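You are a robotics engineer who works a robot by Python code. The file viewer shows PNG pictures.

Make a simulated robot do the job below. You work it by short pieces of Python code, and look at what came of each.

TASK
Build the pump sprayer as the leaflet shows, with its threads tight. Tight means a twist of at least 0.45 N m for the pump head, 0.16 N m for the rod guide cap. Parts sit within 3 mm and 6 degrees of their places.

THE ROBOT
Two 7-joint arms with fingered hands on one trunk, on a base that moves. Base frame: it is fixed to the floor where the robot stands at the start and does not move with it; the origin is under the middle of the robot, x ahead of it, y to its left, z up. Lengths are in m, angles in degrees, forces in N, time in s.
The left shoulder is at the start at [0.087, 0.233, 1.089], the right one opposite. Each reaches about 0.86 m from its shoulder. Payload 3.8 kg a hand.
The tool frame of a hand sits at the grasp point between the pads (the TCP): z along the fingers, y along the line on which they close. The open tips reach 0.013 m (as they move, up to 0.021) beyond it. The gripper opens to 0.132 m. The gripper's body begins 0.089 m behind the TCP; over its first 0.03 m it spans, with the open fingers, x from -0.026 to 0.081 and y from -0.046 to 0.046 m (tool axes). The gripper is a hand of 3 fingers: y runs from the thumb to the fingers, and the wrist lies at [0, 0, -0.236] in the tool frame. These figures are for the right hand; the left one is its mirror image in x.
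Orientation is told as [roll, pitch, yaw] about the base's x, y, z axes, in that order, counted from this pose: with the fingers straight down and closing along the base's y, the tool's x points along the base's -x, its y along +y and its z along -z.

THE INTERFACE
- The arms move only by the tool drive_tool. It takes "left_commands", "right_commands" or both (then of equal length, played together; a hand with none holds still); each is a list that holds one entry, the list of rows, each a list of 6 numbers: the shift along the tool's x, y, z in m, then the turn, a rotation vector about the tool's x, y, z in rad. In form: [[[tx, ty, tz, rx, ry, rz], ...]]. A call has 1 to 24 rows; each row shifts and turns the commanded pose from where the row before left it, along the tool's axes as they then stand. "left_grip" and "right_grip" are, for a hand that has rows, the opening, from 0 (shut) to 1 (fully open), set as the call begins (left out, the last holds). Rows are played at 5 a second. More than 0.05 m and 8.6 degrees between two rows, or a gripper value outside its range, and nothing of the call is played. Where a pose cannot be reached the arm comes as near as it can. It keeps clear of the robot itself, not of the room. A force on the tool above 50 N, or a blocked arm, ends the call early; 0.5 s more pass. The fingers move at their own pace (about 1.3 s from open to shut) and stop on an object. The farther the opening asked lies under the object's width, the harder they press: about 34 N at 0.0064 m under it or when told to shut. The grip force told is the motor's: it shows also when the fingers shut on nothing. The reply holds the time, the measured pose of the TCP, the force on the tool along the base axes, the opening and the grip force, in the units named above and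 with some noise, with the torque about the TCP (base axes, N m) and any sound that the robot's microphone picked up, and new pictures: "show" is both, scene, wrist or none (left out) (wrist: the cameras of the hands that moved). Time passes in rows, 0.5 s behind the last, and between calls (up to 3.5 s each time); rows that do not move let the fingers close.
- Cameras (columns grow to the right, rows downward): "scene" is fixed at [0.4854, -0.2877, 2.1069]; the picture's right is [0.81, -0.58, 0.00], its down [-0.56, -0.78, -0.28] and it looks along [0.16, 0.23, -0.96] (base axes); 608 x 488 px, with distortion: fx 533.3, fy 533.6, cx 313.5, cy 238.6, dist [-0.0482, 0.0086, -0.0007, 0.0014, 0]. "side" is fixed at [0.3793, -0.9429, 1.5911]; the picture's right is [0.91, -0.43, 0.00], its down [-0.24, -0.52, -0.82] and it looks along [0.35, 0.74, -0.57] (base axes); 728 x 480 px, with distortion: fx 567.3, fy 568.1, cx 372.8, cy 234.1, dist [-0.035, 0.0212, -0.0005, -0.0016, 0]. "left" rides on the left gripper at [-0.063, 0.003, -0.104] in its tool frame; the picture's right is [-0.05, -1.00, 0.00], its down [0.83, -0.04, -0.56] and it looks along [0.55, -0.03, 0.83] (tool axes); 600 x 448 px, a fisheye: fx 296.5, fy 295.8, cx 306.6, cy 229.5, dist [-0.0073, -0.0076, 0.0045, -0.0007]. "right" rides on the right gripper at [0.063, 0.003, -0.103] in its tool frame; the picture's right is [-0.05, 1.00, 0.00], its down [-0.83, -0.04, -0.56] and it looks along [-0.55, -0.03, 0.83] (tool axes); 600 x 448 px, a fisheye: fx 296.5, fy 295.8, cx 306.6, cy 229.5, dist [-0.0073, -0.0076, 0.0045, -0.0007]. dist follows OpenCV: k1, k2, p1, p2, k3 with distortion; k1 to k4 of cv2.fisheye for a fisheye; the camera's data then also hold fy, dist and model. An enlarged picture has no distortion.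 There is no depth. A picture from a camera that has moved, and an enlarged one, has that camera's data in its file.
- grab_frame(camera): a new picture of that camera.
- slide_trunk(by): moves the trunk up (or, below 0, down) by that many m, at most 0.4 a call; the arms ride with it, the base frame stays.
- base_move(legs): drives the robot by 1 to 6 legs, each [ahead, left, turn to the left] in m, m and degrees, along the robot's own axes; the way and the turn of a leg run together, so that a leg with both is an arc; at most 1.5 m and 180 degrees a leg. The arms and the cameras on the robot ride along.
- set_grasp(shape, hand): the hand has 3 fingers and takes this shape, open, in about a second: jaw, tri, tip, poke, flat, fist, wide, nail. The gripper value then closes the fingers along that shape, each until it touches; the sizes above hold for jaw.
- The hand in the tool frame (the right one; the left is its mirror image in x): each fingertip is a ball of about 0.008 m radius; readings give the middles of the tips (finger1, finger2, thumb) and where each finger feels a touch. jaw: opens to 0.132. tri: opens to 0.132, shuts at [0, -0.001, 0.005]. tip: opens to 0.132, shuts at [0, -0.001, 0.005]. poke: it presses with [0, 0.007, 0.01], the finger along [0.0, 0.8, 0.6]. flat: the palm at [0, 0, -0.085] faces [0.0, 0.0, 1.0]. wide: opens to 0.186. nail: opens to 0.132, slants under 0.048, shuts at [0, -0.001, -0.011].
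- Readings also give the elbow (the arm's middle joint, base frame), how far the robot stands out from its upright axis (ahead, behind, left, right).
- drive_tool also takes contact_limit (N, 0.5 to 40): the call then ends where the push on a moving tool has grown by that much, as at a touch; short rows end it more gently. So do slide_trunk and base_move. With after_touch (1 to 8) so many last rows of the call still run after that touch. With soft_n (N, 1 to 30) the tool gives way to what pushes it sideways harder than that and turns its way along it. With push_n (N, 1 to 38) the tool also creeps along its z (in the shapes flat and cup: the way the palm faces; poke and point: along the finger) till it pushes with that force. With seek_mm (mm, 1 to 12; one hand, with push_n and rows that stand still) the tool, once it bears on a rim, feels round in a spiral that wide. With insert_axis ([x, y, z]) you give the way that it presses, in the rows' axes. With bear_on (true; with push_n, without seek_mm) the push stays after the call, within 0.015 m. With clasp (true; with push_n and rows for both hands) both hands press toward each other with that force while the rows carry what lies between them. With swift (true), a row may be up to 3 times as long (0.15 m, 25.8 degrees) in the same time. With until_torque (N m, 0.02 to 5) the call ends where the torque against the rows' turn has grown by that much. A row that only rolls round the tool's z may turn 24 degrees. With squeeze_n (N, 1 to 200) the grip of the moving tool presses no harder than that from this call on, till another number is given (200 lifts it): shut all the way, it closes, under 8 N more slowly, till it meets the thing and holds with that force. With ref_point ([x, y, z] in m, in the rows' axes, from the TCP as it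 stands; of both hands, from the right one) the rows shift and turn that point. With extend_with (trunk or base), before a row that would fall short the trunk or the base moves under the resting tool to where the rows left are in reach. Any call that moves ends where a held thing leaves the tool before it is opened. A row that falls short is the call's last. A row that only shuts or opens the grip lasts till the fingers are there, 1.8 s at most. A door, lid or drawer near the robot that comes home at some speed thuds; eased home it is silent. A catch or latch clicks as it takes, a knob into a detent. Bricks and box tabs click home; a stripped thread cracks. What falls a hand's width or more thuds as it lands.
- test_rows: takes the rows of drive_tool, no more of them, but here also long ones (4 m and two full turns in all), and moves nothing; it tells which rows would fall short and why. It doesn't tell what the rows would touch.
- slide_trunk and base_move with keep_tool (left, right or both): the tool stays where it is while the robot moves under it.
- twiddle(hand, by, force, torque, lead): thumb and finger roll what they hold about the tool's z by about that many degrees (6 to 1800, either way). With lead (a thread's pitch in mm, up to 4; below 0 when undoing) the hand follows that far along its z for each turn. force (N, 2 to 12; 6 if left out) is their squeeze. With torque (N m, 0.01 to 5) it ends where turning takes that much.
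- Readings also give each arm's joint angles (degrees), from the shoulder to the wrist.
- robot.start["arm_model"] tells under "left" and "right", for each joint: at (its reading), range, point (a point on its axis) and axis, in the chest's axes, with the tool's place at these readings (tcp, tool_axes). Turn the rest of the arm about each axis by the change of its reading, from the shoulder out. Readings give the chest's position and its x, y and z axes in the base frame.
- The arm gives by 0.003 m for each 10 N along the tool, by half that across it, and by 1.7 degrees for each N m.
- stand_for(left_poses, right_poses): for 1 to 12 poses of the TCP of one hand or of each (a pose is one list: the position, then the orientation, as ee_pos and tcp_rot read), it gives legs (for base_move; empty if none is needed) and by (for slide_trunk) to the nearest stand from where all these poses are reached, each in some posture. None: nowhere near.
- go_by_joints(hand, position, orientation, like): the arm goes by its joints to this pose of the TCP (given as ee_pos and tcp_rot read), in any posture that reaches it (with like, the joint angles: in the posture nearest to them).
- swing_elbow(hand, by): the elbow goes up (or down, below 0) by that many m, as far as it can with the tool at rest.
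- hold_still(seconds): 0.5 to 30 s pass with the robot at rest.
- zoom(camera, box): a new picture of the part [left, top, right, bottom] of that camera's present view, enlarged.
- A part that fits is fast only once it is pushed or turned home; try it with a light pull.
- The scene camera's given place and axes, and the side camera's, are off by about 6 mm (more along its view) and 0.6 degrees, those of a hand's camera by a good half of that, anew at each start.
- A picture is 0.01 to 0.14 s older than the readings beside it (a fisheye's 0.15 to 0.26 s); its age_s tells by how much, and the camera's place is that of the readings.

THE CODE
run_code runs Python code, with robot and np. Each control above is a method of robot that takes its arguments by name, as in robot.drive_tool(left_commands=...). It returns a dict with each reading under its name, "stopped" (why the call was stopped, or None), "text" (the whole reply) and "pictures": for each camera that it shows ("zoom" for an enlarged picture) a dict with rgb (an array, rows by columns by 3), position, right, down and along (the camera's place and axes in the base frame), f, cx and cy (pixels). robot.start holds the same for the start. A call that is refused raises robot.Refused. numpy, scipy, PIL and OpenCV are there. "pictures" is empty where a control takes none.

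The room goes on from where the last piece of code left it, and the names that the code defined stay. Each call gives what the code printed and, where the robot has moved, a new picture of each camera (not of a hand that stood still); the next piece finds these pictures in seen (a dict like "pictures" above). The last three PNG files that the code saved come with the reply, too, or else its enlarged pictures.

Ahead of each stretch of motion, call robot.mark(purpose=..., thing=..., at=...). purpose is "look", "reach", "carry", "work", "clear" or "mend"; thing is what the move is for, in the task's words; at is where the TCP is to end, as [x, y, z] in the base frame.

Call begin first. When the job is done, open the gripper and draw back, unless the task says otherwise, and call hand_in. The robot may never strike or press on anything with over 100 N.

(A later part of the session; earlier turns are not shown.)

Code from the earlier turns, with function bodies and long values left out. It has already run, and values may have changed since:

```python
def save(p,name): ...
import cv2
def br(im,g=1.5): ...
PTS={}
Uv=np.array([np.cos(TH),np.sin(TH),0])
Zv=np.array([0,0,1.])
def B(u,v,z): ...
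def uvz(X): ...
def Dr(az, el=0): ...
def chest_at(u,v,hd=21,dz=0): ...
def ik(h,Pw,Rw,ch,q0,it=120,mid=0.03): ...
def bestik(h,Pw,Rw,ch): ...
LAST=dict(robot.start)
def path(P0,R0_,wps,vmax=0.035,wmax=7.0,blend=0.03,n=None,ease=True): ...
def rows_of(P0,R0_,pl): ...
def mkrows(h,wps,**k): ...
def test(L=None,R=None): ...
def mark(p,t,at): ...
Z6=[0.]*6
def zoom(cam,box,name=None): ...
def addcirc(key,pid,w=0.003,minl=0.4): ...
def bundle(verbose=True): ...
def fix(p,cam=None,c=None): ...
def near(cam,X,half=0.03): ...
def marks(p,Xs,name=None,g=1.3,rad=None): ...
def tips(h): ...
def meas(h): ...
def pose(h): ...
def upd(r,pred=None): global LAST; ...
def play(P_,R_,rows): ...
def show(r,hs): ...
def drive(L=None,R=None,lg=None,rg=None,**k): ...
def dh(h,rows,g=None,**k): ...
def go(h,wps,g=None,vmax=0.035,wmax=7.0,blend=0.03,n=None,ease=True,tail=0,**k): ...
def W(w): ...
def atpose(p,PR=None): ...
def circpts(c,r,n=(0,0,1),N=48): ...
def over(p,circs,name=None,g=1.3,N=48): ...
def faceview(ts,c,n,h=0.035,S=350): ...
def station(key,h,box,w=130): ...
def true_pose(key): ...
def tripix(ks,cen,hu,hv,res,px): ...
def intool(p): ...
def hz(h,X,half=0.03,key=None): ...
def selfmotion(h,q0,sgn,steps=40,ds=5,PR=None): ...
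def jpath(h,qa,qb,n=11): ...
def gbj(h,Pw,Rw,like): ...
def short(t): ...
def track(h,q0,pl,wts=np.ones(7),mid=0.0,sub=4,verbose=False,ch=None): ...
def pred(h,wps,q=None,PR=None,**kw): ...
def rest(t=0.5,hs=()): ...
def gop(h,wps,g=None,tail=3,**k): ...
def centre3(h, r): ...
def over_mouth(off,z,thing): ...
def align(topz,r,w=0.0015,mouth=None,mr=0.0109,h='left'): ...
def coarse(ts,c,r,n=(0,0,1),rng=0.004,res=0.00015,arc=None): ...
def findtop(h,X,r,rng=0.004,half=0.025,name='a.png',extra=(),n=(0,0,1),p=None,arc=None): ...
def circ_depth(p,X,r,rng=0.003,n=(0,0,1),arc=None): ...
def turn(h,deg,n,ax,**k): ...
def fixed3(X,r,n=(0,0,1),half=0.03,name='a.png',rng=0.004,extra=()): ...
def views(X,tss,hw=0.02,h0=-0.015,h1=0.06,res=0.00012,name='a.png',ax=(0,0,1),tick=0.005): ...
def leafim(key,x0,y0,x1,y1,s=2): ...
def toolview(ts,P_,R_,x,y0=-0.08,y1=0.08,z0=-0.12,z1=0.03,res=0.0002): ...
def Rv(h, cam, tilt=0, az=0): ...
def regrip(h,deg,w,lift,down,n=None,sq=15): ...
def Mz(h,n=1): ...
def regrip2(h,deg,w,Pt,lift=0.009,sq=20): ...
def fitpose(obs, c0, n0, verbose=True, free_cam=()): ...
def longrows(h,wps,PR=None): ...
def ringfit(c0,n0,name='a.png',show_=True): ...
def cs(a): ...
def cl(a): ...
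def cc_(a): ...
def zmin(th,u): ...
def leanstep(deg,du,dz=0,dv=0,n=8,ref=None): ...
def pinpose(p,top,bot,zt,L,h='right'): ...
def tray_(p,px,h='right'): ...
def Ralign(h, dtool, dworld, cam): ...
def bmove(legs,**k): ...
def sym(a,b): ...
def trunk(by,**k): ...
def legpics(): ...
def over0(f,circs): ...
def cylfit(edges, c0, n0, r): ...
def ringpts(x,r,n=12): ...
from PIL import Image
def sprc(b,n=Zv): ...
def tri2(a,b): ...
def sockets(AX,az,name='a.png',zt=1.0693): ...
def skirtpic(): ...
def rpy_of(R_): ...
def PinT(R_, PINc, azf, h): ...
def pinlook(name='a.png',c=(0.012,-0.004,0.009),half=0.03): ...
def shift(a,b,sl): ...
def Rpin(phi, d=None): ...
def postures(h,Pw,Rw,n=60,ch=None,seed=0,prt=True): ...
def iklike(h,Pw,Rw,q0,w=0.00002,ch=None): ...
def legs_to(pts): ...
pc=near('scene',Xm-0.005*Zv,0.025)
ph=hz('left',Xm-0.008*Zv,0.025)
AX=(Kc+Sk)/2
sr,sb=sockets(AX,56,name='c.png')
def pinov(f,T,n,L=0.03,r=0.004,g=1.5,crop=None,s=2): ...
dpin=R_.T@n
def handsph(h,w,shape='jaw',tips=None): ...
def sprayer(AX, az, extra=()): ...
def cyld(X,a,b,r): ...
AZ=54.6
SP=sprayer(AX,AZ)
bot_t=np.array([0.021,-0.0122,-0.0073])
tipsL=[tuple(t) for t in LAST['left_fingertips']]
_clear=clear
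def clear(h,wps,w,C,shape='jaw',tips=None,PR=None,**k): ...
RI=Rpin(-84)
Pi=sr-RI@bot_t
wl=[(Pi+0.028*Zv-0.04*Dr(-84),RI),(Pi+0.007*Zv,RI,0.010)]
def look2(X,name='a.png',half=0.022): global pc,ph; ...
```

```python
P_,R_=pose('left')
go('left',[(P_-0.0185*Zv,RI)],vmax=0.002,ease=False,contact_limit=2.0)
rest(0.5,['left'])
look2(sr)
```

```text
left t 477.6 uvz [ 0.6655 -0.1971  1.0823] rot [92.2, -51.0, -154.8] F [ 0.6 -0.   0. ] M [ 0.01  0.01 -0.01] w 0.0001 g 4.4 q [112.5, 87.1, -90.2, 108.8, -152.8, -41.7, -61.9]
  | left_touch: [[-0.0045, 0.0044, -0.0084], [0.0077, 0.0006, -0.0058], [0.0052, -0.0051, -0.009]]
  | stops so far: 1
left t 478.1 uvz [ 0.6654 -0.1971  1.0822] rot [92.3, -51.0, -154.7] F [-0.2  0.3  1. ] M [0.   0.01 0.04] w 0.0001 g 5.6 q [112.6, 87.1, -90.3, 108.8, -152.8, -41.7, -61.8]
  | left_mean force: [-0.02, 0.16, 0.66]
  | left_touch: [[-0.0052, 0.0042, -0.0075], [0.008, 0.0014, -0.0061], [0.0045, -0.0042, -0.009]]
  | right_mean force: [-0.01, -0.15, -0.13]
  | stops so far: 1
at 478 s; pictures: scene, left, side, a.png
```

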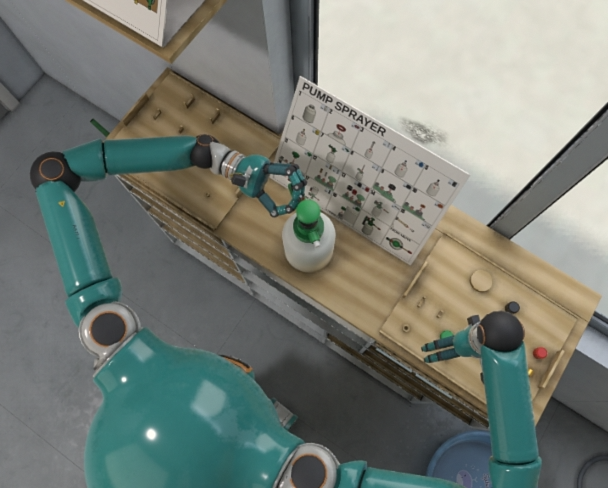

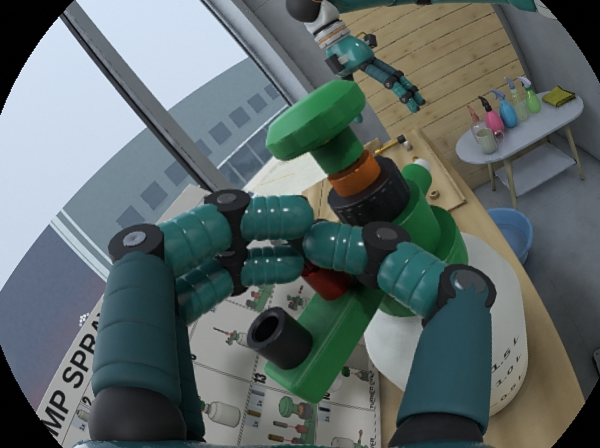

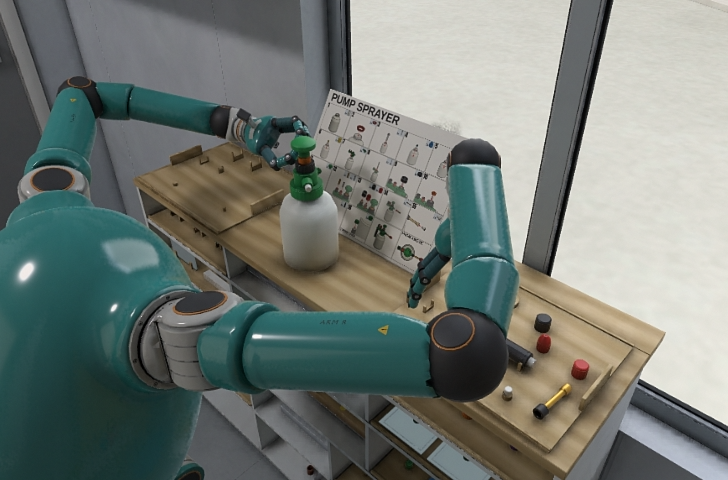

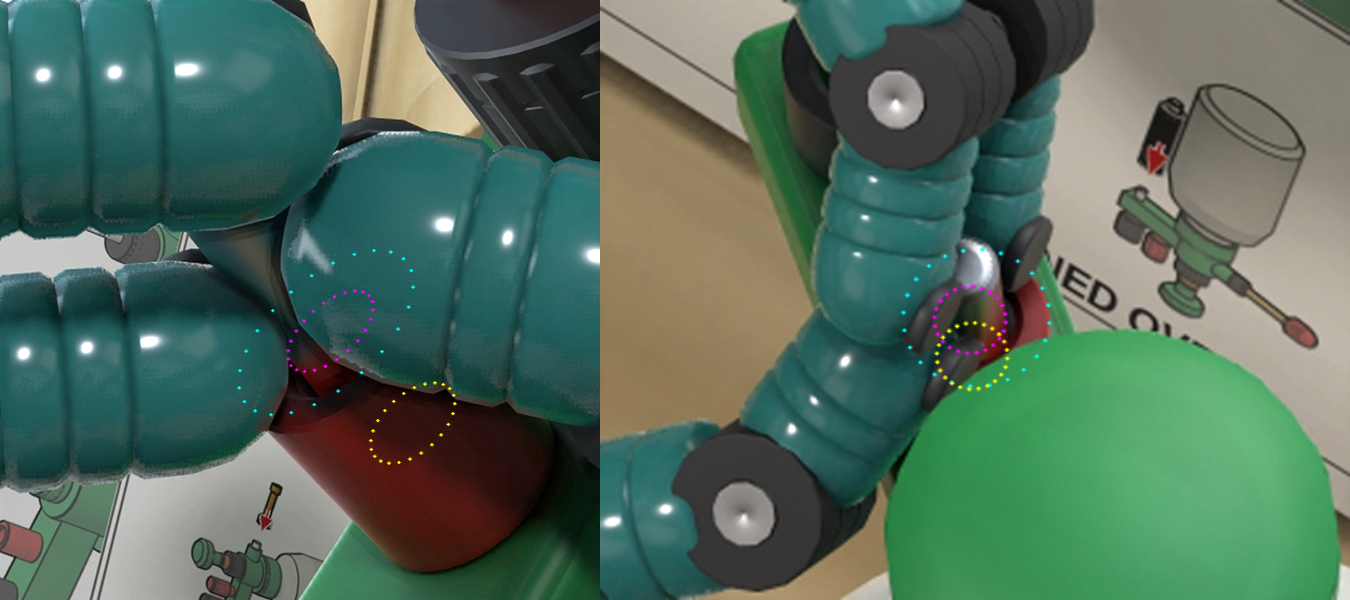

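```python
P_,R_=pose('left')
mark('clear','steel pin',B(0.62,-0.06,1.12))
go('left',[(P_+0.0015*Zv,RI)],g=W(0.018),n=2,ease=False,tail=2)
look2(sr); print(LAST['left_fingertips'])
P_,R_=pose('left')
wl=[(P_-0.02*Dr(-84)+0.006*Zv,RI,0.008),(P_-0.06*Dr(-84)+0.025*Zv,RI),(B(0.62,-0.05,1.13),Rpin(-70))]
clear('left',wl,0.018,sprayer(AX,AZ,['spin']),'nail')
```

```text
left t 479.3 uvz [ 0.6654 -0.197   1.0839] rot [92.3, -51.0, -154.7] F [-0.4  0.3  0. ] M [-0.    0.02 -0.02] w 0.0163 g 0.0 q [112.7, 87.2, -90.2, 108.8, -152.9, -41.6, -61.6]
  | left_mean force: [-0.14, 0.02, 0.07]
  | right_mean force: [-0.25, -0.18, 0.0]
  | stops so far: 1
[[-0.0122, 0.0176, -0.0098], [0.0122, 0.0162, -0.0112], [-0.0005, -0.0196, -0.0121]]
  clear (41 steps): red/thtip 4.3@0, spin/f2tip 7.9@0, black/f2tip 10.2@0, body/thdip 14.4@0
at 479 s; pictures: scene, left, side, a.png
```

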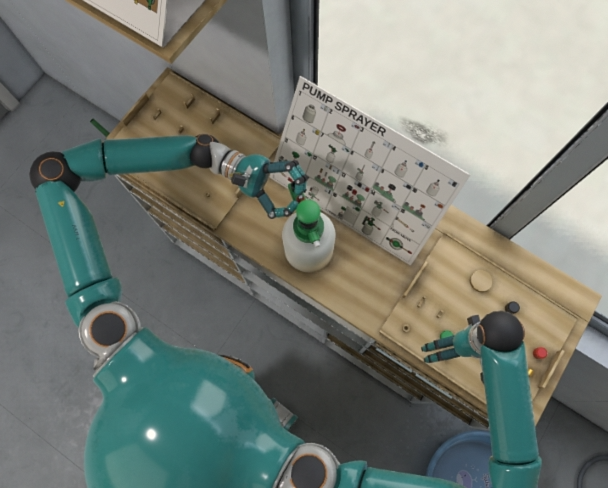

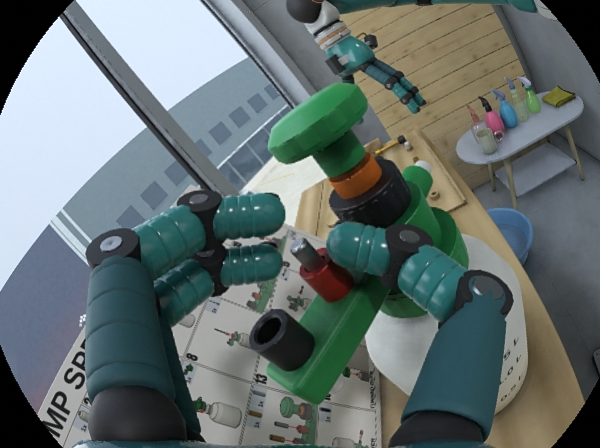

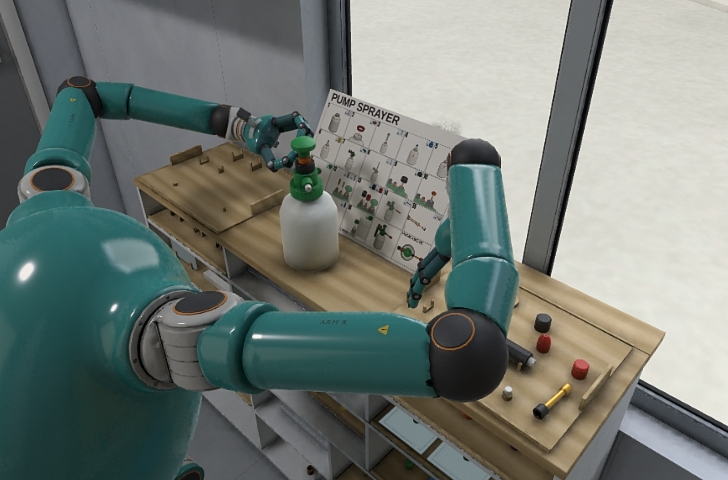

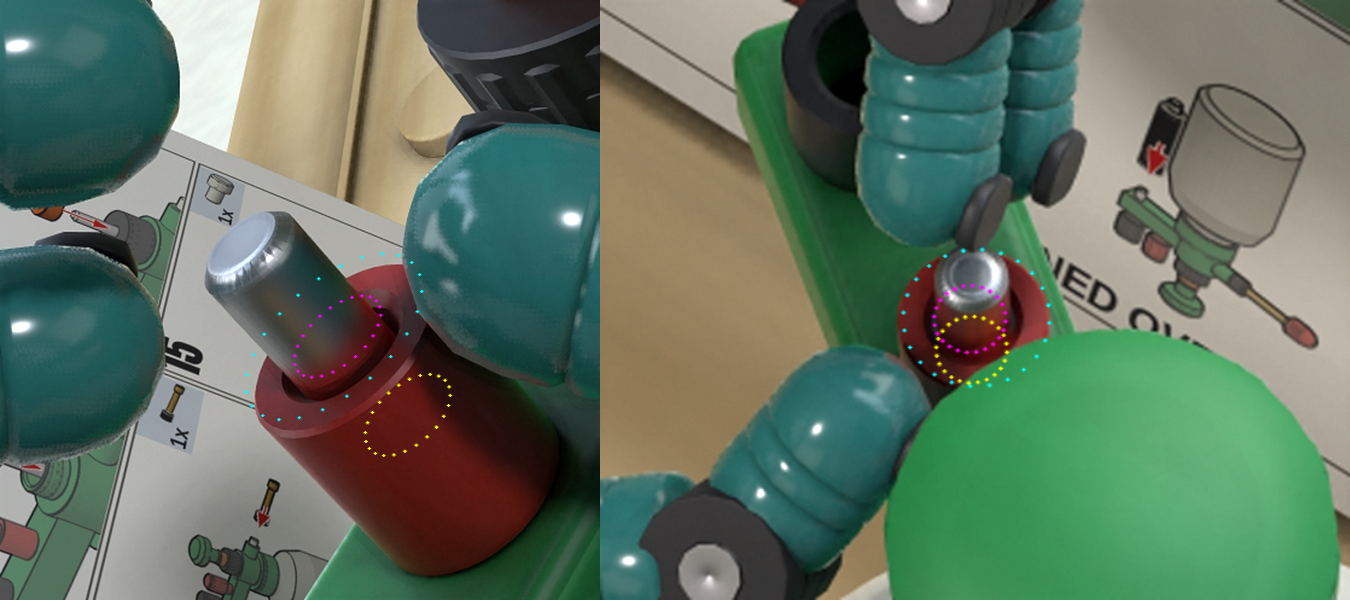

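```python
pl_=hz('left',AX+0.01*Zv,0.045); Image.fromarray(br(pl_['rgb'],1.4)).save('b.png')
print({k:uvz(v).round(4) for k,v in PTS.items() if k.startswith('p') or 'sw' in k or 'br' in k} if isinstance(PTS,dict) else PTS)
BP=findtop('right',B(0.608,-0.6365,0.875),0.0048,rng=0.005,half=0.03,extra=[(-0.02,0.0055)])
```

```text
{'pring': array([0.5993, 0.146 , 0.8564]), 'porange': array([0.6578, 0.1426, 0.8547]), 'pyellow': array([0.7409, 0.0758, 0.8671]), 'ppeg1': array([0.595 , 0.262 , 0.8529]), 'pgcap': array([ 0.6445, -0.6162,  0.8611]), 'pblk': array([ 0.7898, -0.7105,  0.8709]), 'pred': array([ 0.7328, -0.815 ,  0.871 ]), 'pnoz': array([ 0.7433, -0.739 ,  0.878 ]), 'psteel': array([ 0.609 , -0.5267,  0.8748]), 'pbrass': array([ 0.6079, -0.6367,  0.8749]), 'pswirl': array([ 0.6071, -0.7522,  0.8647]), 'pneck': array([ 0.6584, -0.1372,  1.0176]), 'pring4': array([ 0.6578, -0.1365,  1.0426]), 'porangeT': array([0.6578, 0.1425, 0.8554])}
fit [ 0.6083 -0.6372  0.875 ] r 4.74 inl 0.78 shift [ 0.3 -0.7  0. ] tool [0.0062 0.001  0.1139]
at 479 s; pictures: b.png, a.png
```

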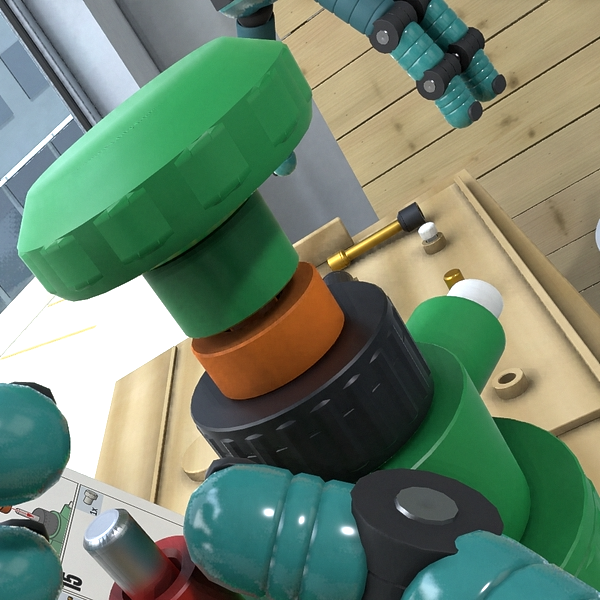

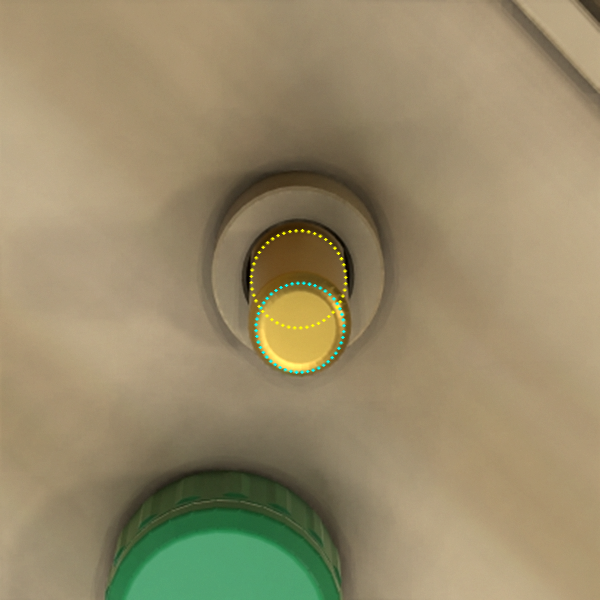

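```python
def both(wl,wr,lg=None,rg=None,tail=3,kl={},kr={},**k):
    L=mkrows('left',wl,**kl) if wl else []; R=mkrows('right',wr,**kr) if wr else []
    n=min(24,max(len(L),len(R))+tail); assert max(len(L),len(R))<=24,(len(L),len(R))
    L=L+[Z6]*(n-len(L)); R=R+[Z6]*(n-len(R))
    r=robot.test_rows(left_commands=[L],right_commands=[R])
    if 'fall short' in r['text']: print('NOT RUN',r['text']); return None
    return drive(L=L,R=R,lg=lg,rg=rg,**k)
RB=Rv('right',225); PBp=BP-RB@np.array([0.006,0.0005,0.0]); PBp[2]=0.8745
mark('reach','brass pin',PBp)
both(wl,[(PBp+0.025*Zv,RB)],rg=W(0.022),kl=dict(vmax=0.025,blend=0.01),kr=dict(vmax=0.012))
BP=findtop('right',BP,0.0048,rng=0.003,half=0.025,extra=[(-0.02,0.0055)])
```

```text
left t 482.0 uvz [ 0.6198 -0.0501  1.1315] rot [91.6, -51.3, -140.8] F [-0.6 -0.1  0.2] M [0.02 0.02 0.  ] w 0.0173 g 0.0 q [112.1, 116.2, -88.9, 117.3, -156.5, -47.0, -52.3]
right t 482.0 uvz [ 0.6123 -0.6327  0.8999] rot [-0.1, 0.0, 66.1] F [-0.4  0.1 -0.5] M [-0.01 -0.06  0.01] w 0.0212 g 0.1 q [97.9, 96.5, -64.8, 112.2, 101.6, -88.3, -94.4]
  | left_mean force: [0.28, 0.33, 0.19]
  | right_mean force: [-0.05, -0.14, 0.13]
  | stops so far: 1
fit [ 0.6086 -0.6371  0.875 ] r 4.56 inl 0.51 shift [0.3 0.1 0. ] tool [ 0.0057 -0.0005  0.0249]
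at 482 s; pictures: scene, right, left, side, a.png
```

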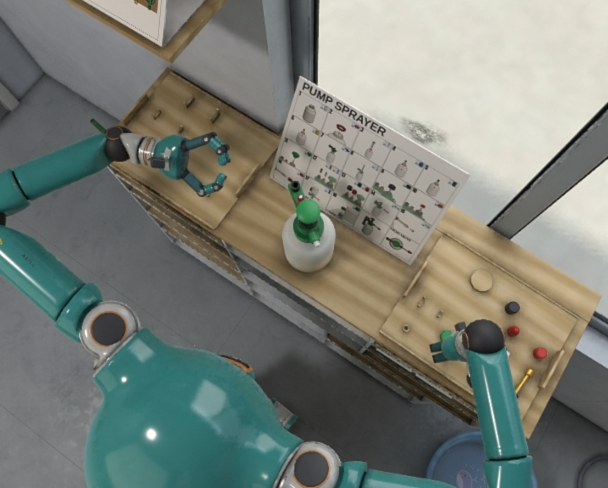

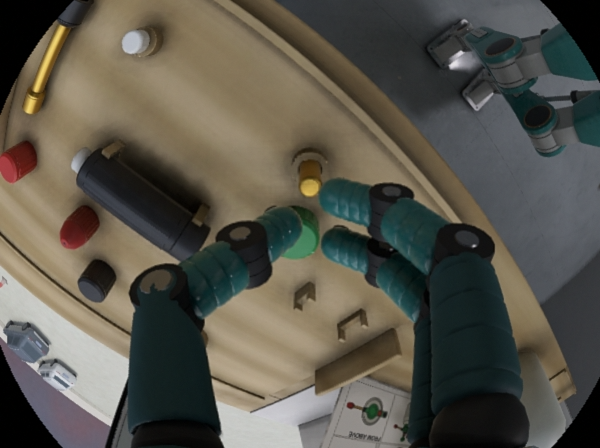

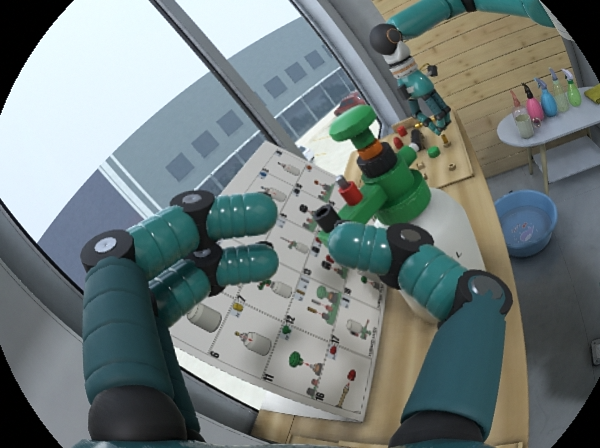

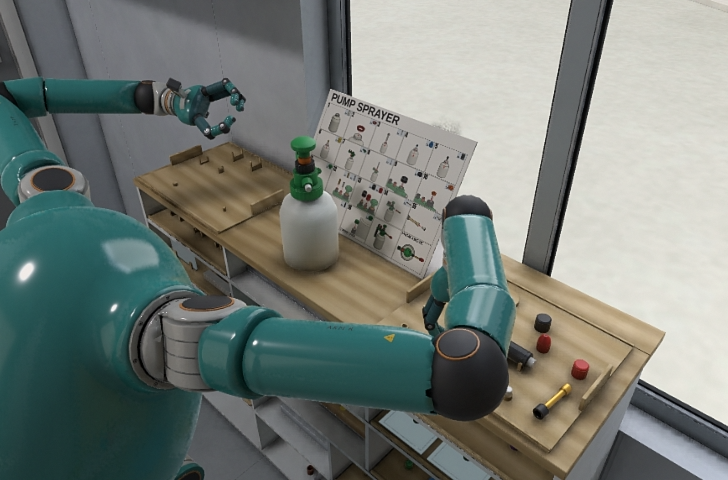

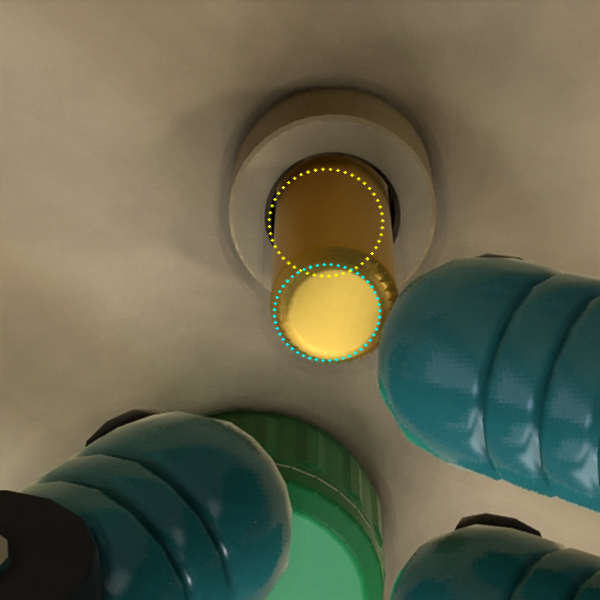

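```python
P_,R_=pose('right')
Pg=P_+R_@np.array([-0.0003,-0.0003,0.0254])
go('right',[(Pg,RB)],vmax=0.008,tail=1)
dh('right',[Z6]*4,0,squeeze_n=7); print(LAST['right_fingertips'])
dh('right',[Z6]*2,0,squeeze_n=14); print(LAST['right_fingertips'])
P_,R_=pose('right'); p=hz('right',P_+R_@np.array([0.006,0,0.008]),0.025); save(p,'a.png')
```

```text
right t 483.3 uvz [ 0.6125 -0.6325  0.8748] rot [-0.1, 0.1, 66.1] F [-0.3  0.3 -0.3] M [ 0.02 -0.01  0.03] w 0.0216 g 0.0 q [95.1, 95.8, -65.8, 112.7, 99.4, -85.0, -94.1]
  | stops so far: 1
right t 484.9 uvz [ 0.6125 -0.6324  0.8749] rot [-0.1, 0.0, 66.1] F [-0.  -0.1 -0.2] M [ 0.    0.01 -0.01] w 0.0019 g 4.1 q [95.1, 95.8, -65.8, 112.7, 99.4, -85.0, -94.1]
  | left_mean force: [0.03, 0.08, -0.07]
  | right_mean force: [0.33, -0.04, 0.24]
  | right_touch: [[0.0096, 0.0079, 0.0047], -, [0.0043, -0.0027, 0.0046]]
  | stops so far: 1
[[0.0123, 0.0131, 0.0057], [-0.0118, 0.0061, 0.0037], [-0.0002, -0.0082, 0.0037]]
right t 485.8 uvz [ 0.6125 -0.6324  0.875 ] rot [-0.1, 0.0, 66.1] F [-0.4  0.   0.2] M [-0.04 -0.   -0.01] w 0.0001 g 9.5 q [95.1, 95.8, -65.8, 112.7, 99.4, -85.0, -94.1]
  | left_mean force: [0.06, -0.07, -0.11]
  | right_mean force: [0.32, -0.14, 0.29]
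  | right_touch: [[0.0098, 0.0076, 0.0045], -, [0.0033, -0.0018, 0.0054]]
  | stops so far: 1
[[0.0123, 0.0131, 0.0057], [-0.0119, 0.0022, 0.0024], [0.0003, -0.0072, 0.005]]
at 486 s; pictures: scene, right, side, a.png
```

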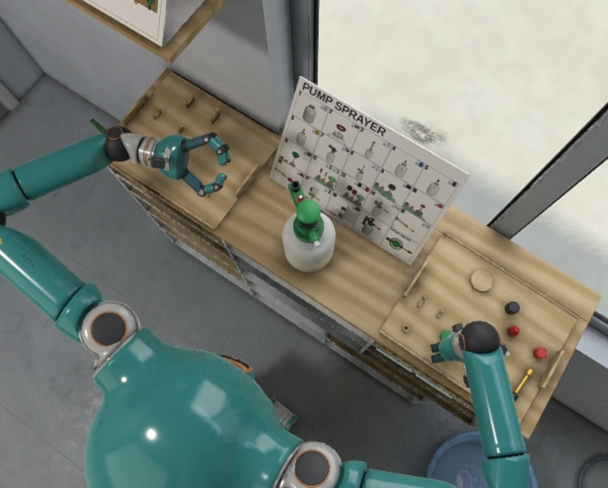

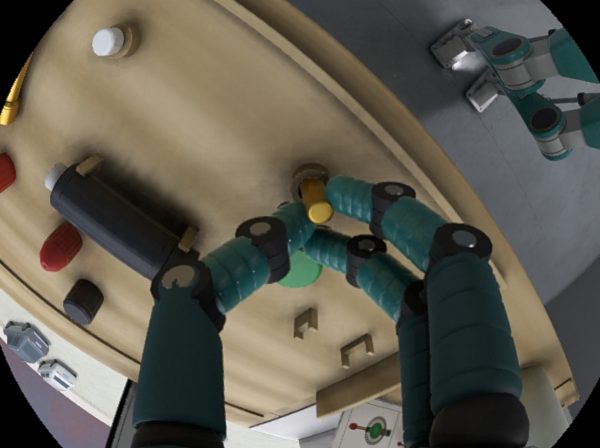

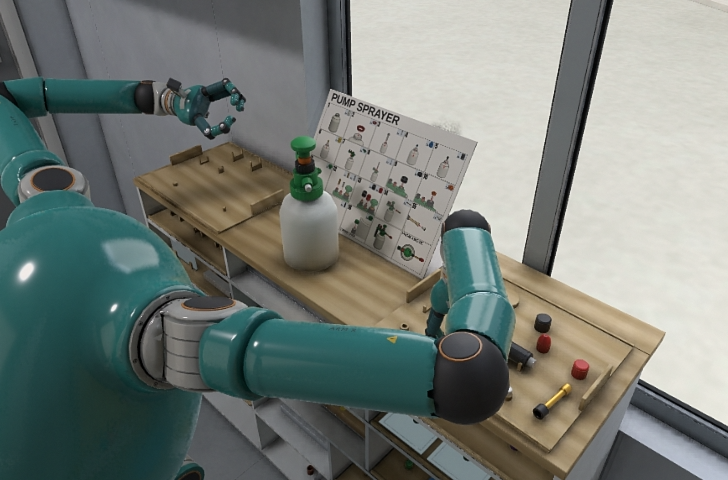

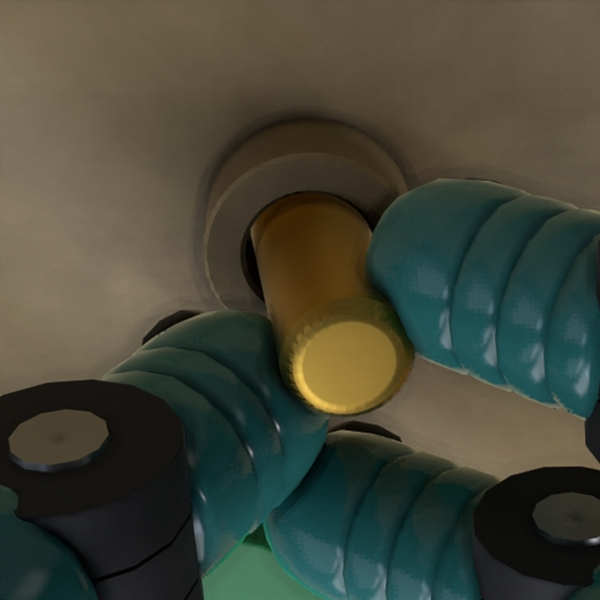

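```python
P_,R_=pose('right'); SP=sprayer(AX,AZ,['spin'])
RB2=Rv('right',228); pt=np.array([0.006,0.003,0.029])
Pb=sb-RB2@pt
wr=[(P_+0.02*Zv,RB,0.007),(P_+0.06*Zv,RB,0.02),(B(0.65,-0.45,1.10),RB),(B(0.685,-0.30,1.17),RB2),(Pb+B(0,-0.01,0.065),RB2),(Pb+0.025*Zv,RB2,0.02)]
tipsR=[tuple(t) for t in LAST['right_fingertips']]
clear('right',wr,0,SP,tips=tipsR,blend=0.002)
def held(wps,pts,C,PR=None,r=0.0,h='right',skip=(),**kw):
    pl=path(*(PR or pose(h))[:2],wps,**kw); best={}
    pl=[(a[0]+(b[0]-a[0])*t,a[1]) for a,b in zip(pl[:-1],pl[1:]) for t in np.linspace(0,1,6)]
    for P,R in pl:
        X=P+np.array(pts)@R.T
        for c in C:
            if c[0] not in skip: best[c[0]]=min(best.get(c[0],9),cyld(X,c[1],c[2],c[3]).min()-r)
    print('  held:',', '.join('%s %.1f'%(k,v*1e3) for k,v in sorted(best.items(),key=lambda kv:kv[1])[:4]))
held(wr,[pt,pt-[0,0,0.015]],SP,r=0.0055,vmax=0.045,blend=0.02); print(len(mkrows('right',wr,vmax=0.045,blend=0.02)))
mark('carry','brass pin into the black socket',Pb-0.016*Zv)
gop('right',wr,vmax=0.045,blend=0.02,tail=3)
P_,R_=pose('right'); Xm=P_+R_@np.array([0.006,0.002,0.02])
ph=hz('right',Xm+R_[:,2]*0.005,0.03); ps=near('side',Xm-0.015*Zv,0.035); pl_=hz('left',Xm-0.015*Zv,0.035)
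save(ph,'a.png'); save(ps,'b.png'); save(pl_,'c.png')
```

```text
clear (163 steps): bench/f1nail 22.6@0, dome/f1nail 31.3@137, knob/f1nail 34.6@139, spin/f1nail 35.9@162
  held: black 19.5, knob 23.6, dome 25.6, spin 27.2
21
NOT RUN right hand would fall short: row 18, 19 (row 18: joint 6 at its end (1 is at the shoulder); short by 0.031 m and 0.0 degrees; no clear posture reaches the last pose from here; it does with the base 0.1 m ahead and 0.0 to the left; it does with the tool turned by [14.0, -5.0, 0.0] degrees about the base axes; with extend_with the robot looks for a place from which the rows are in reach)
right fingertips at the last pose, as now bent (base frame): [[0.691, 0.093, 1.118], [0.709, 0.112, 1.121], [0.714, 0.097, 1.12]]
at 486 s; pictures: scene, side, a.png, b.png, c.png
```

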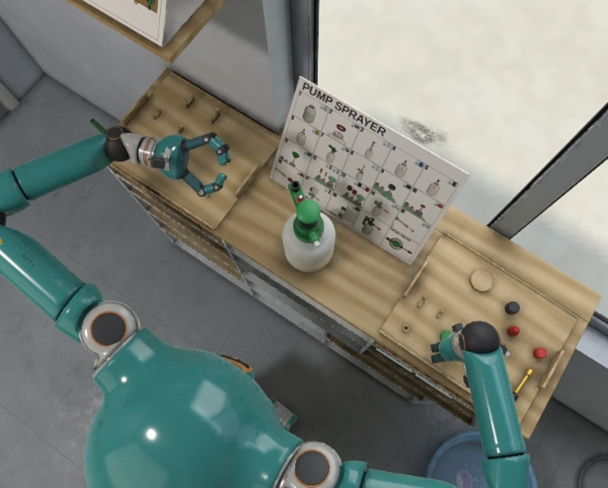

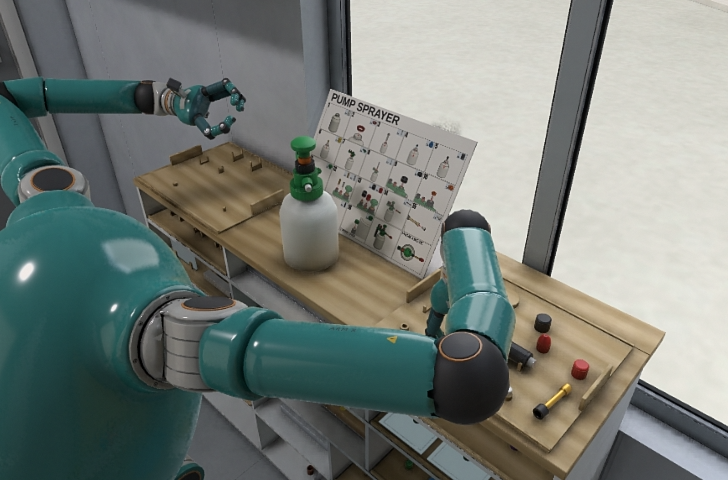

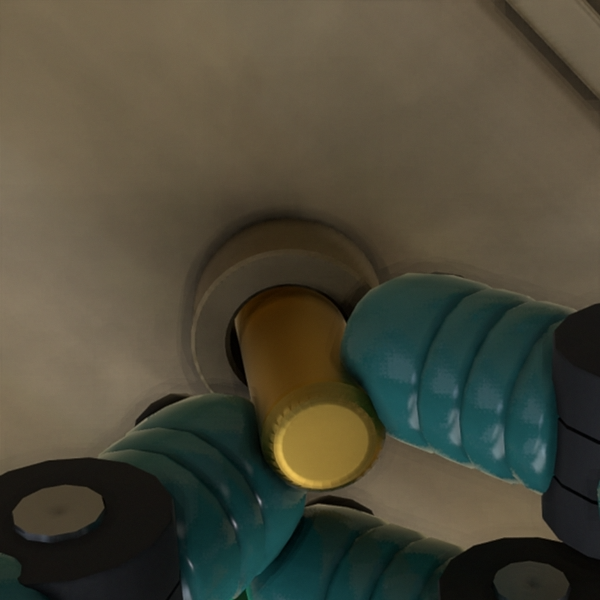

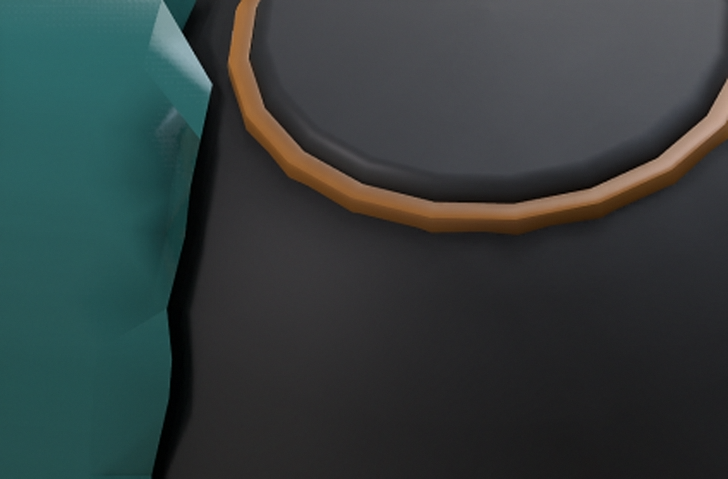

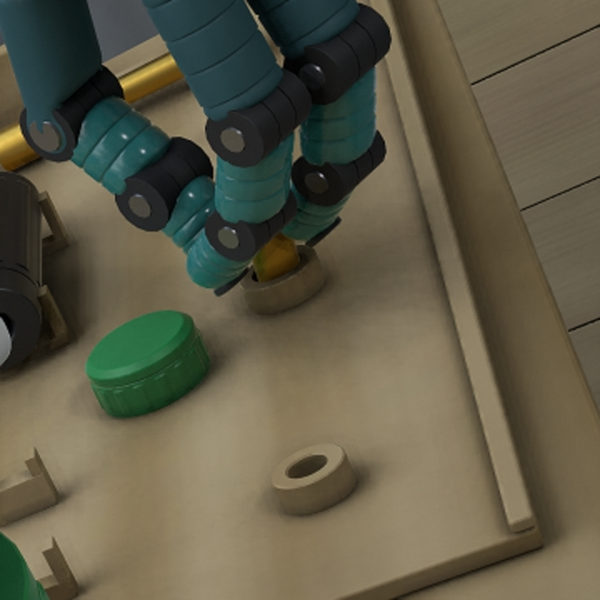

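```python
def t_(h,wps,PR=None,n=170):
    s=robot.test_rows(**{h+'_commands':[longrows(h,wps,PR)]})['text'].split('\n')[0]; return s[:n]
P_,R_=pose('right')
wr=[(P_+0.02*Zv,RB,0.007),(P_+0.06*Zv,RB,0.02),(B(0.65,-0.45,1.10),Rv('right',226,6,20)),(B(0.69,-0.29,1.165),Rv('right',228,14,30)),(Pb+B(0.004,-0.012,0.055),Rv('right',228,10,35)),(Pb+0.02*Zv,RB2,0.02)]
print(t_('right',wr)); pred('right',wr)
clear('right',wr,0,SP,tips=tipsR,blend=0.002); held(wr,[pt,pt-[0,0,0.015]],SP,r=0.0055,vmax=0.045,blend=0.02); print(len(mkrows('right',wr,vmax=0.045,blend=0.02)))
for z in(1.12,1.13,1.14,1.15): print(z,t_('right',wr[:-1]+[(np.r_[sb[:2],z],RB2)]))
for k in('pblk','pred','pnoz'): print(k,t_('right',[(PTS[k]+0.06*Zv,RB2),(PTS[k]-0.005*Zv,RB2)]))
```

```text
right hand would fall short: row 6 (row 6: the arm is stretched; short by 0.014 m and 4.0 degrees; no clear posture reaches the last pose from here; it does with the base
    [ 95.  96. -65. 113. 100. -86. -94.] 0.0 [ 0.37 -0.8   1.13]
    [ 99.  96. -62. 111. 103. -92. -94.] 0.0 [ 0.37 -0.8   1.14]
    [ 113.   84.  -58.  107.  107. -104.  -82.] 0.0 [ 0.43 -0.76  1.16]
    [ 128.   66.  -59.   95.  108. -111.  -73.] 0.0 [ 0.49 -0.68  1.2 ]
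    [ 138.   48.  -62.   77.  103. -108.  -72.] 0.0 [ 0.52 -0.58  1.23]
    [ 146.   23.  -65.   46.   99. -107.  -78.] 0.0 [ 0.51 -0.43  1.25]
    [ 149.    6.  -76.   16.  107. -112.  -92.] 0.0075 [ 0.48 -0.34  1.23]
  clear (161 steps): bench/f1nail 22.6@0, dome/f1nail 25.0@136, knob/f1nail 25.8@137, black/f1nail 32.1@160
  held: black 14.2, knob 25.8, spin 27.0, red 28.4
20
1.12 right hand would fall short: row 6 (row 6: the arm is stretched; short by 0.009 m and 3.0 degrees; the last pose is in reach with the trunk moved by 0.05 m; with extend_w
1.13 right hand would fall short: row 6 (row 6: the arm is stretched; short by 0.01 m and 4.0 degrees; no clear posture reaches the last pose from here; it does with the base 
1.14 right hand would fall short: row 6 (row 6: the arm is stretched; short by 0.008 m and 5.0 degrees; no clear posture reaches the last pose from here; it does with the base
1.15 right hand would fall short: row 6 (row 6: the arm is stretched; short by 0.007 m and 5.0 degrees; no clear posture reaches the last pose from here; it does with the base
pblk every row is in reach
pred every row is in reach
pnoz every row is in reach
at 486 s; pictures: scene, side
```

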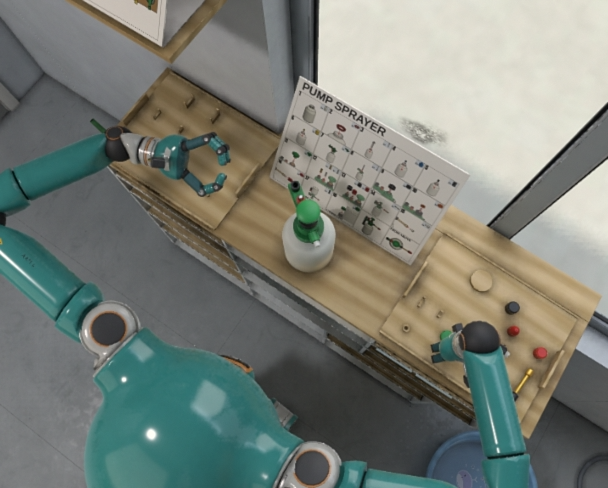

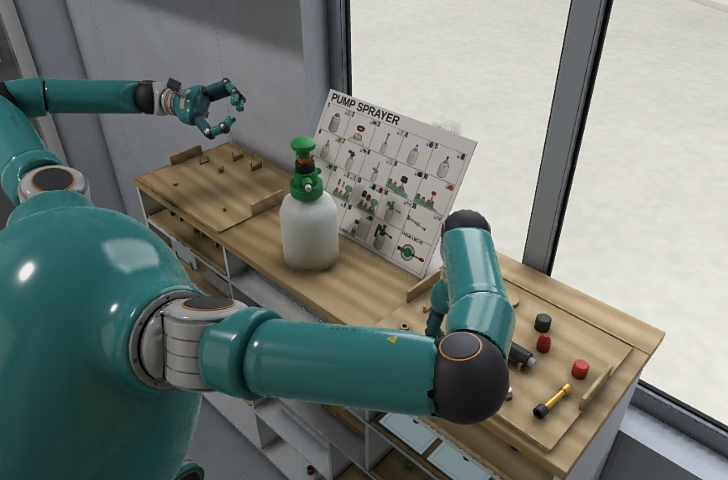

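```python
P_,R_=pose('right')
gop('right',[(P_+0.02*Zv,RB,0.007),(P_+0.06*Zv,RB,0.02),(B(0.61,-0.56,1.0),RB)],vmax=0.035,blend=0.01,tail=0)
bmove(legs_to([(0.19,-0.228)]))
P_,R_=pose('right'); Xm=P_+R_@np.array([0.006,0.002,0.02])
ph=hz('right',Xm,0.025); pl_=hz('left',Xm,0.035)
save(ph,'a.png'); save(pl_,'c.png'); print(LAST['right_fingertips'])
wr=[(B(0.66,-0.42,1.11),Rv('right',226,3,20)),(B(0.685,-0.29,1.165),Rv('right',228,8,30)),(Pb+B(0.003,-0.012,0.058),Rv('right',228,6,35)),(Pb+0.02*Zv,RB2,0.02)]
print(t_('right',wr)); pred('right',wr)
for k in('pblk','pred','pnoz'): print(k,t_('right',[(PTS[k]+0.06*Zv,RB2),(PTS[k]-0.005*Zv,RB2)]))
```

```text
right t 488.0 uvz [ 0.6105 -0.5591  1.    ] rot [-0.1, 0.0, 66.1] F [-0.4 -0.3 -0.2] M [-0.01 -0.01 -0.03] w 0.0001 g 14.1 q [111.5, 86.5, -59.2, 110.0, 108.4, -103.6, -81.6]
  | right_touch: [[0.0096, 0.0082, 0.0058], -, [0.0026, -0.0021, 0.0035]]
  | stops so far: 1
left t 489.4 uvz [ 0.6546 -0.0052  1.1298] rot [91.7, -51.2, -140.8] F [ 0.1 -0.  -0.1] M [ 0.02  0.   -0.01] w 0.0173 g 0.0 q [112.0, 116.0, -89.2, 117.3, -156.4, -47.0, -52.7]
right t 489.4 uvz [ 0.6455 -0.5139  0.9995] rot [-0.1, 0.0, 66.1] F [ 0.5 -0.4 -0.7] M [ 0.02  0.02 -0.01] w 0.0001 g 14.4 q [111.4, 86.6, -59.2, 110.1, 108.4, -103.5, -81.7]
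  | right_touch: [[0.0094, 0.0084, 0.0053], -, [0.0019, -0.0018, 0.0045]]
  | stops so far: 1
base uv [ 0.186 -0.232] 21.4 stands out [0.518, 0.28, 0.619, 0.562]
[[0.0123, 0.0131, 0.0057], [-0.0121, 0.0008, 0.0029], [0.0003, -0.0063, 0.0036]]
every row is in reach
    [ 114.   85.  -59.  109.  109. -105.  -80.] 0.0 [ 0.46 -0.72  1.16]
    [ 126.   73.  -59.  100.  112. -112.  -73.] 0.0 [ 0.5  -0.67  1.19]
    [ 135.   59.  -61.   88.  111. -113.  -70.] 0.0 [ 0.54 -0.59  1.23]
    [ 142.   44.  -63.   73.  108. -112.  -69.] 0.0 [ 0.55 -0.51  1.25]
    [ 144.   27.  -66.   55.  106. -111.  -72.] 0.0 [ 0.55 -0.41  1.25]
    [ 143.   24.  -67.   52.  106. -112.  -73.] 0.0 [ 0.55 -0.39  1.23]
pblk every row is in reach
pred every row is in reach
pnoz every row is in reach
at 489 s; pictures: scene, right, left, side, a.png, c.png
```

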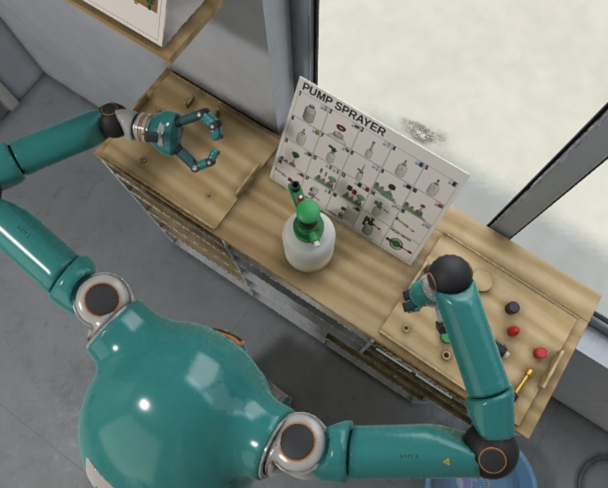

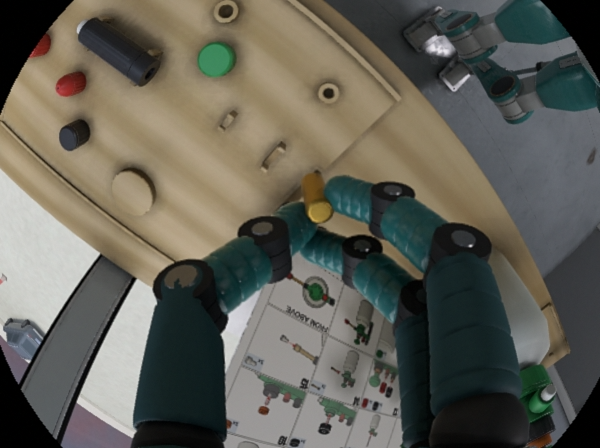

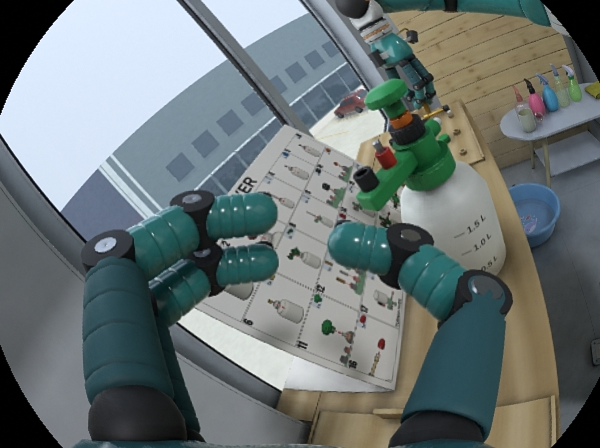

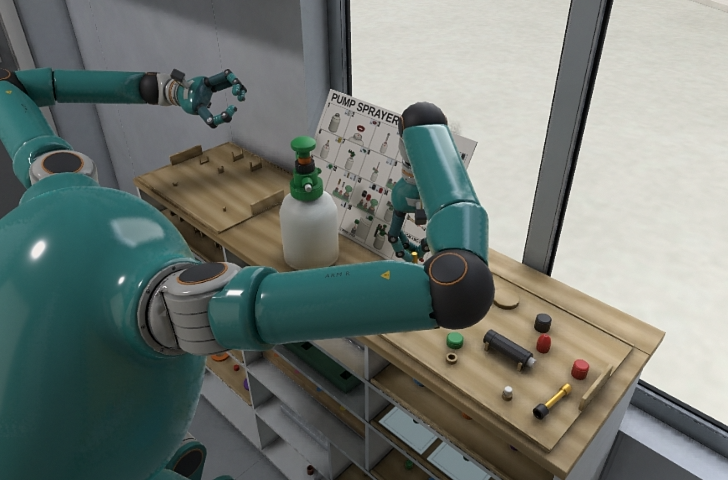

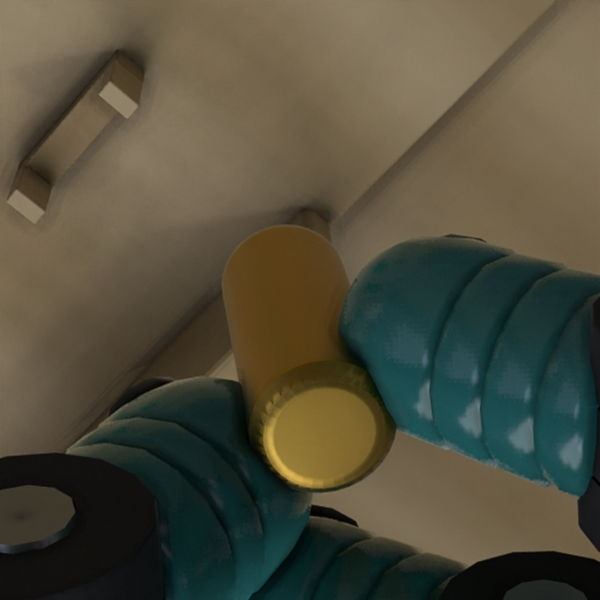

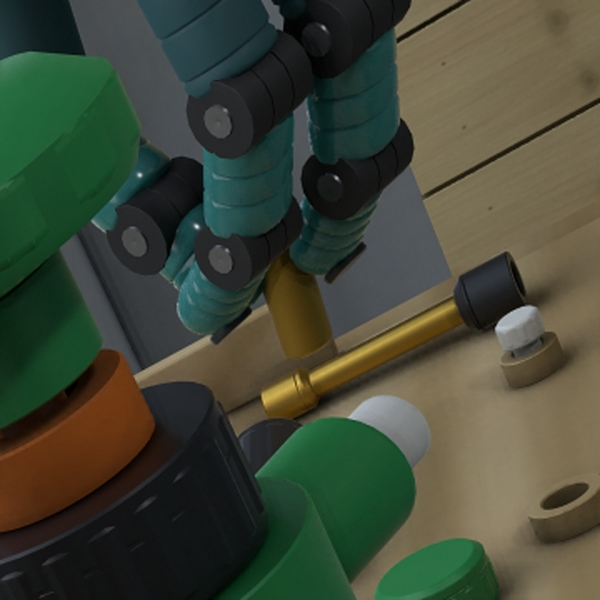

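```python
A_t,B_t=pinpose(ph,(324,434),(284,281),-0.0006,0.029)
dp=(B_t-A_t)/np.linalg.norm(B_t-A_t); pt=A_t+0.030*dp
P_,R_=pose('right'); f=fix(ph); n=R_@dp
Image.fromarray(np.hstack([over0(f,[(P_+R_@A_t,0.0045,n),(P_+R_@(A_t+0.001*dp),0.0055,n),(P_+R_@B_t,0.0055,n)]),over0(fix(pl_),[(P_+R_@A_t,0.0055,n),(P_+R_@B_t,0.0055,n)])])).save('a.png')
RB2=Ralign('right',dp,-Zv,Dr(228)); Pb=sb-RB2@pt
wr=[(B(0.66,-0.42,1.11),Rv('right',226,3,20)),(B(0.685,-0.29,1.165),Rv('right',228,8,30)),(Pb+B(0.003,-0.012,0.058),Rv('right',228,6,35)),(Pb+0.012*Zv,RB2,0.018)]
print(t_('right',wr+[(Pb-0.016*Zv,RB2)])); pred('right',wr)
tipsR=[tuple(t) for t in LAST['right_fingertips']]
clear('right',wr,0,SP,tips=tipsR,blend=0.002); held(wr,[pt,pt-[0,0,0.015]],SP,r=0.0055,vmax=0.04,blend=0.02); clear('right',[(Pb-0.014*Zv,RB2)],0,SP,tips=tipsR,PR=wr[-1])
```

```text
top [ 0.0071  0.0038 -0.0006] px/mm 13.312192238948317 bot [0.0064 0.0013 0.0283] px/mm 10.872470545328792 tilt [-1.3 -5. ]
every row is in reach
    [ 114.   85.  -59.  109.  109. -105.  -80.] 0.0 [ 0.46 -0.72  1.16]
    [ 126.   73.  -59.  100.  112. -112.  -73.] 0.0 [ 0.5  -0.67  1.19]
    [ 135.   60.  -61.   89.  111. -113.  -70.] 0.0 [ 0.53 -0.6   1.23]
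    [ 141.   45.  -63.   74.  108. -112.  -70.] 0.0 [ 0.55 -0.51  1.25]
    [ 144.   28.  -66.   55.  106. -111.  -73.] 0.0 [ 0.55 -0.42  1.25]
    [ 141.   23.  -66.   48.  108. -113.  -75.] 0.0 [ 0.56 -0.39  1.22]
    [ 141.   23.  -66.   48.  108. -113.  -75.] 0.0 [ 0.56 -0.39  1.22]
  clear (114 steps): black/thnail 25.2@113, dome/f1nail 25.4@86, knob/f1nail 27.5@87, spin/f1tip 28.2@113
  held: black 6.3, knob 23.5, red 23.8, spin 25.1
  clear (7 steps): black/thnail 1.6@6, red/f1tip 18.0@6, arm/thnail 18.9@6, spin/f1tip 20.3@6
at 489 s; pictures: scene, side, a.png
```

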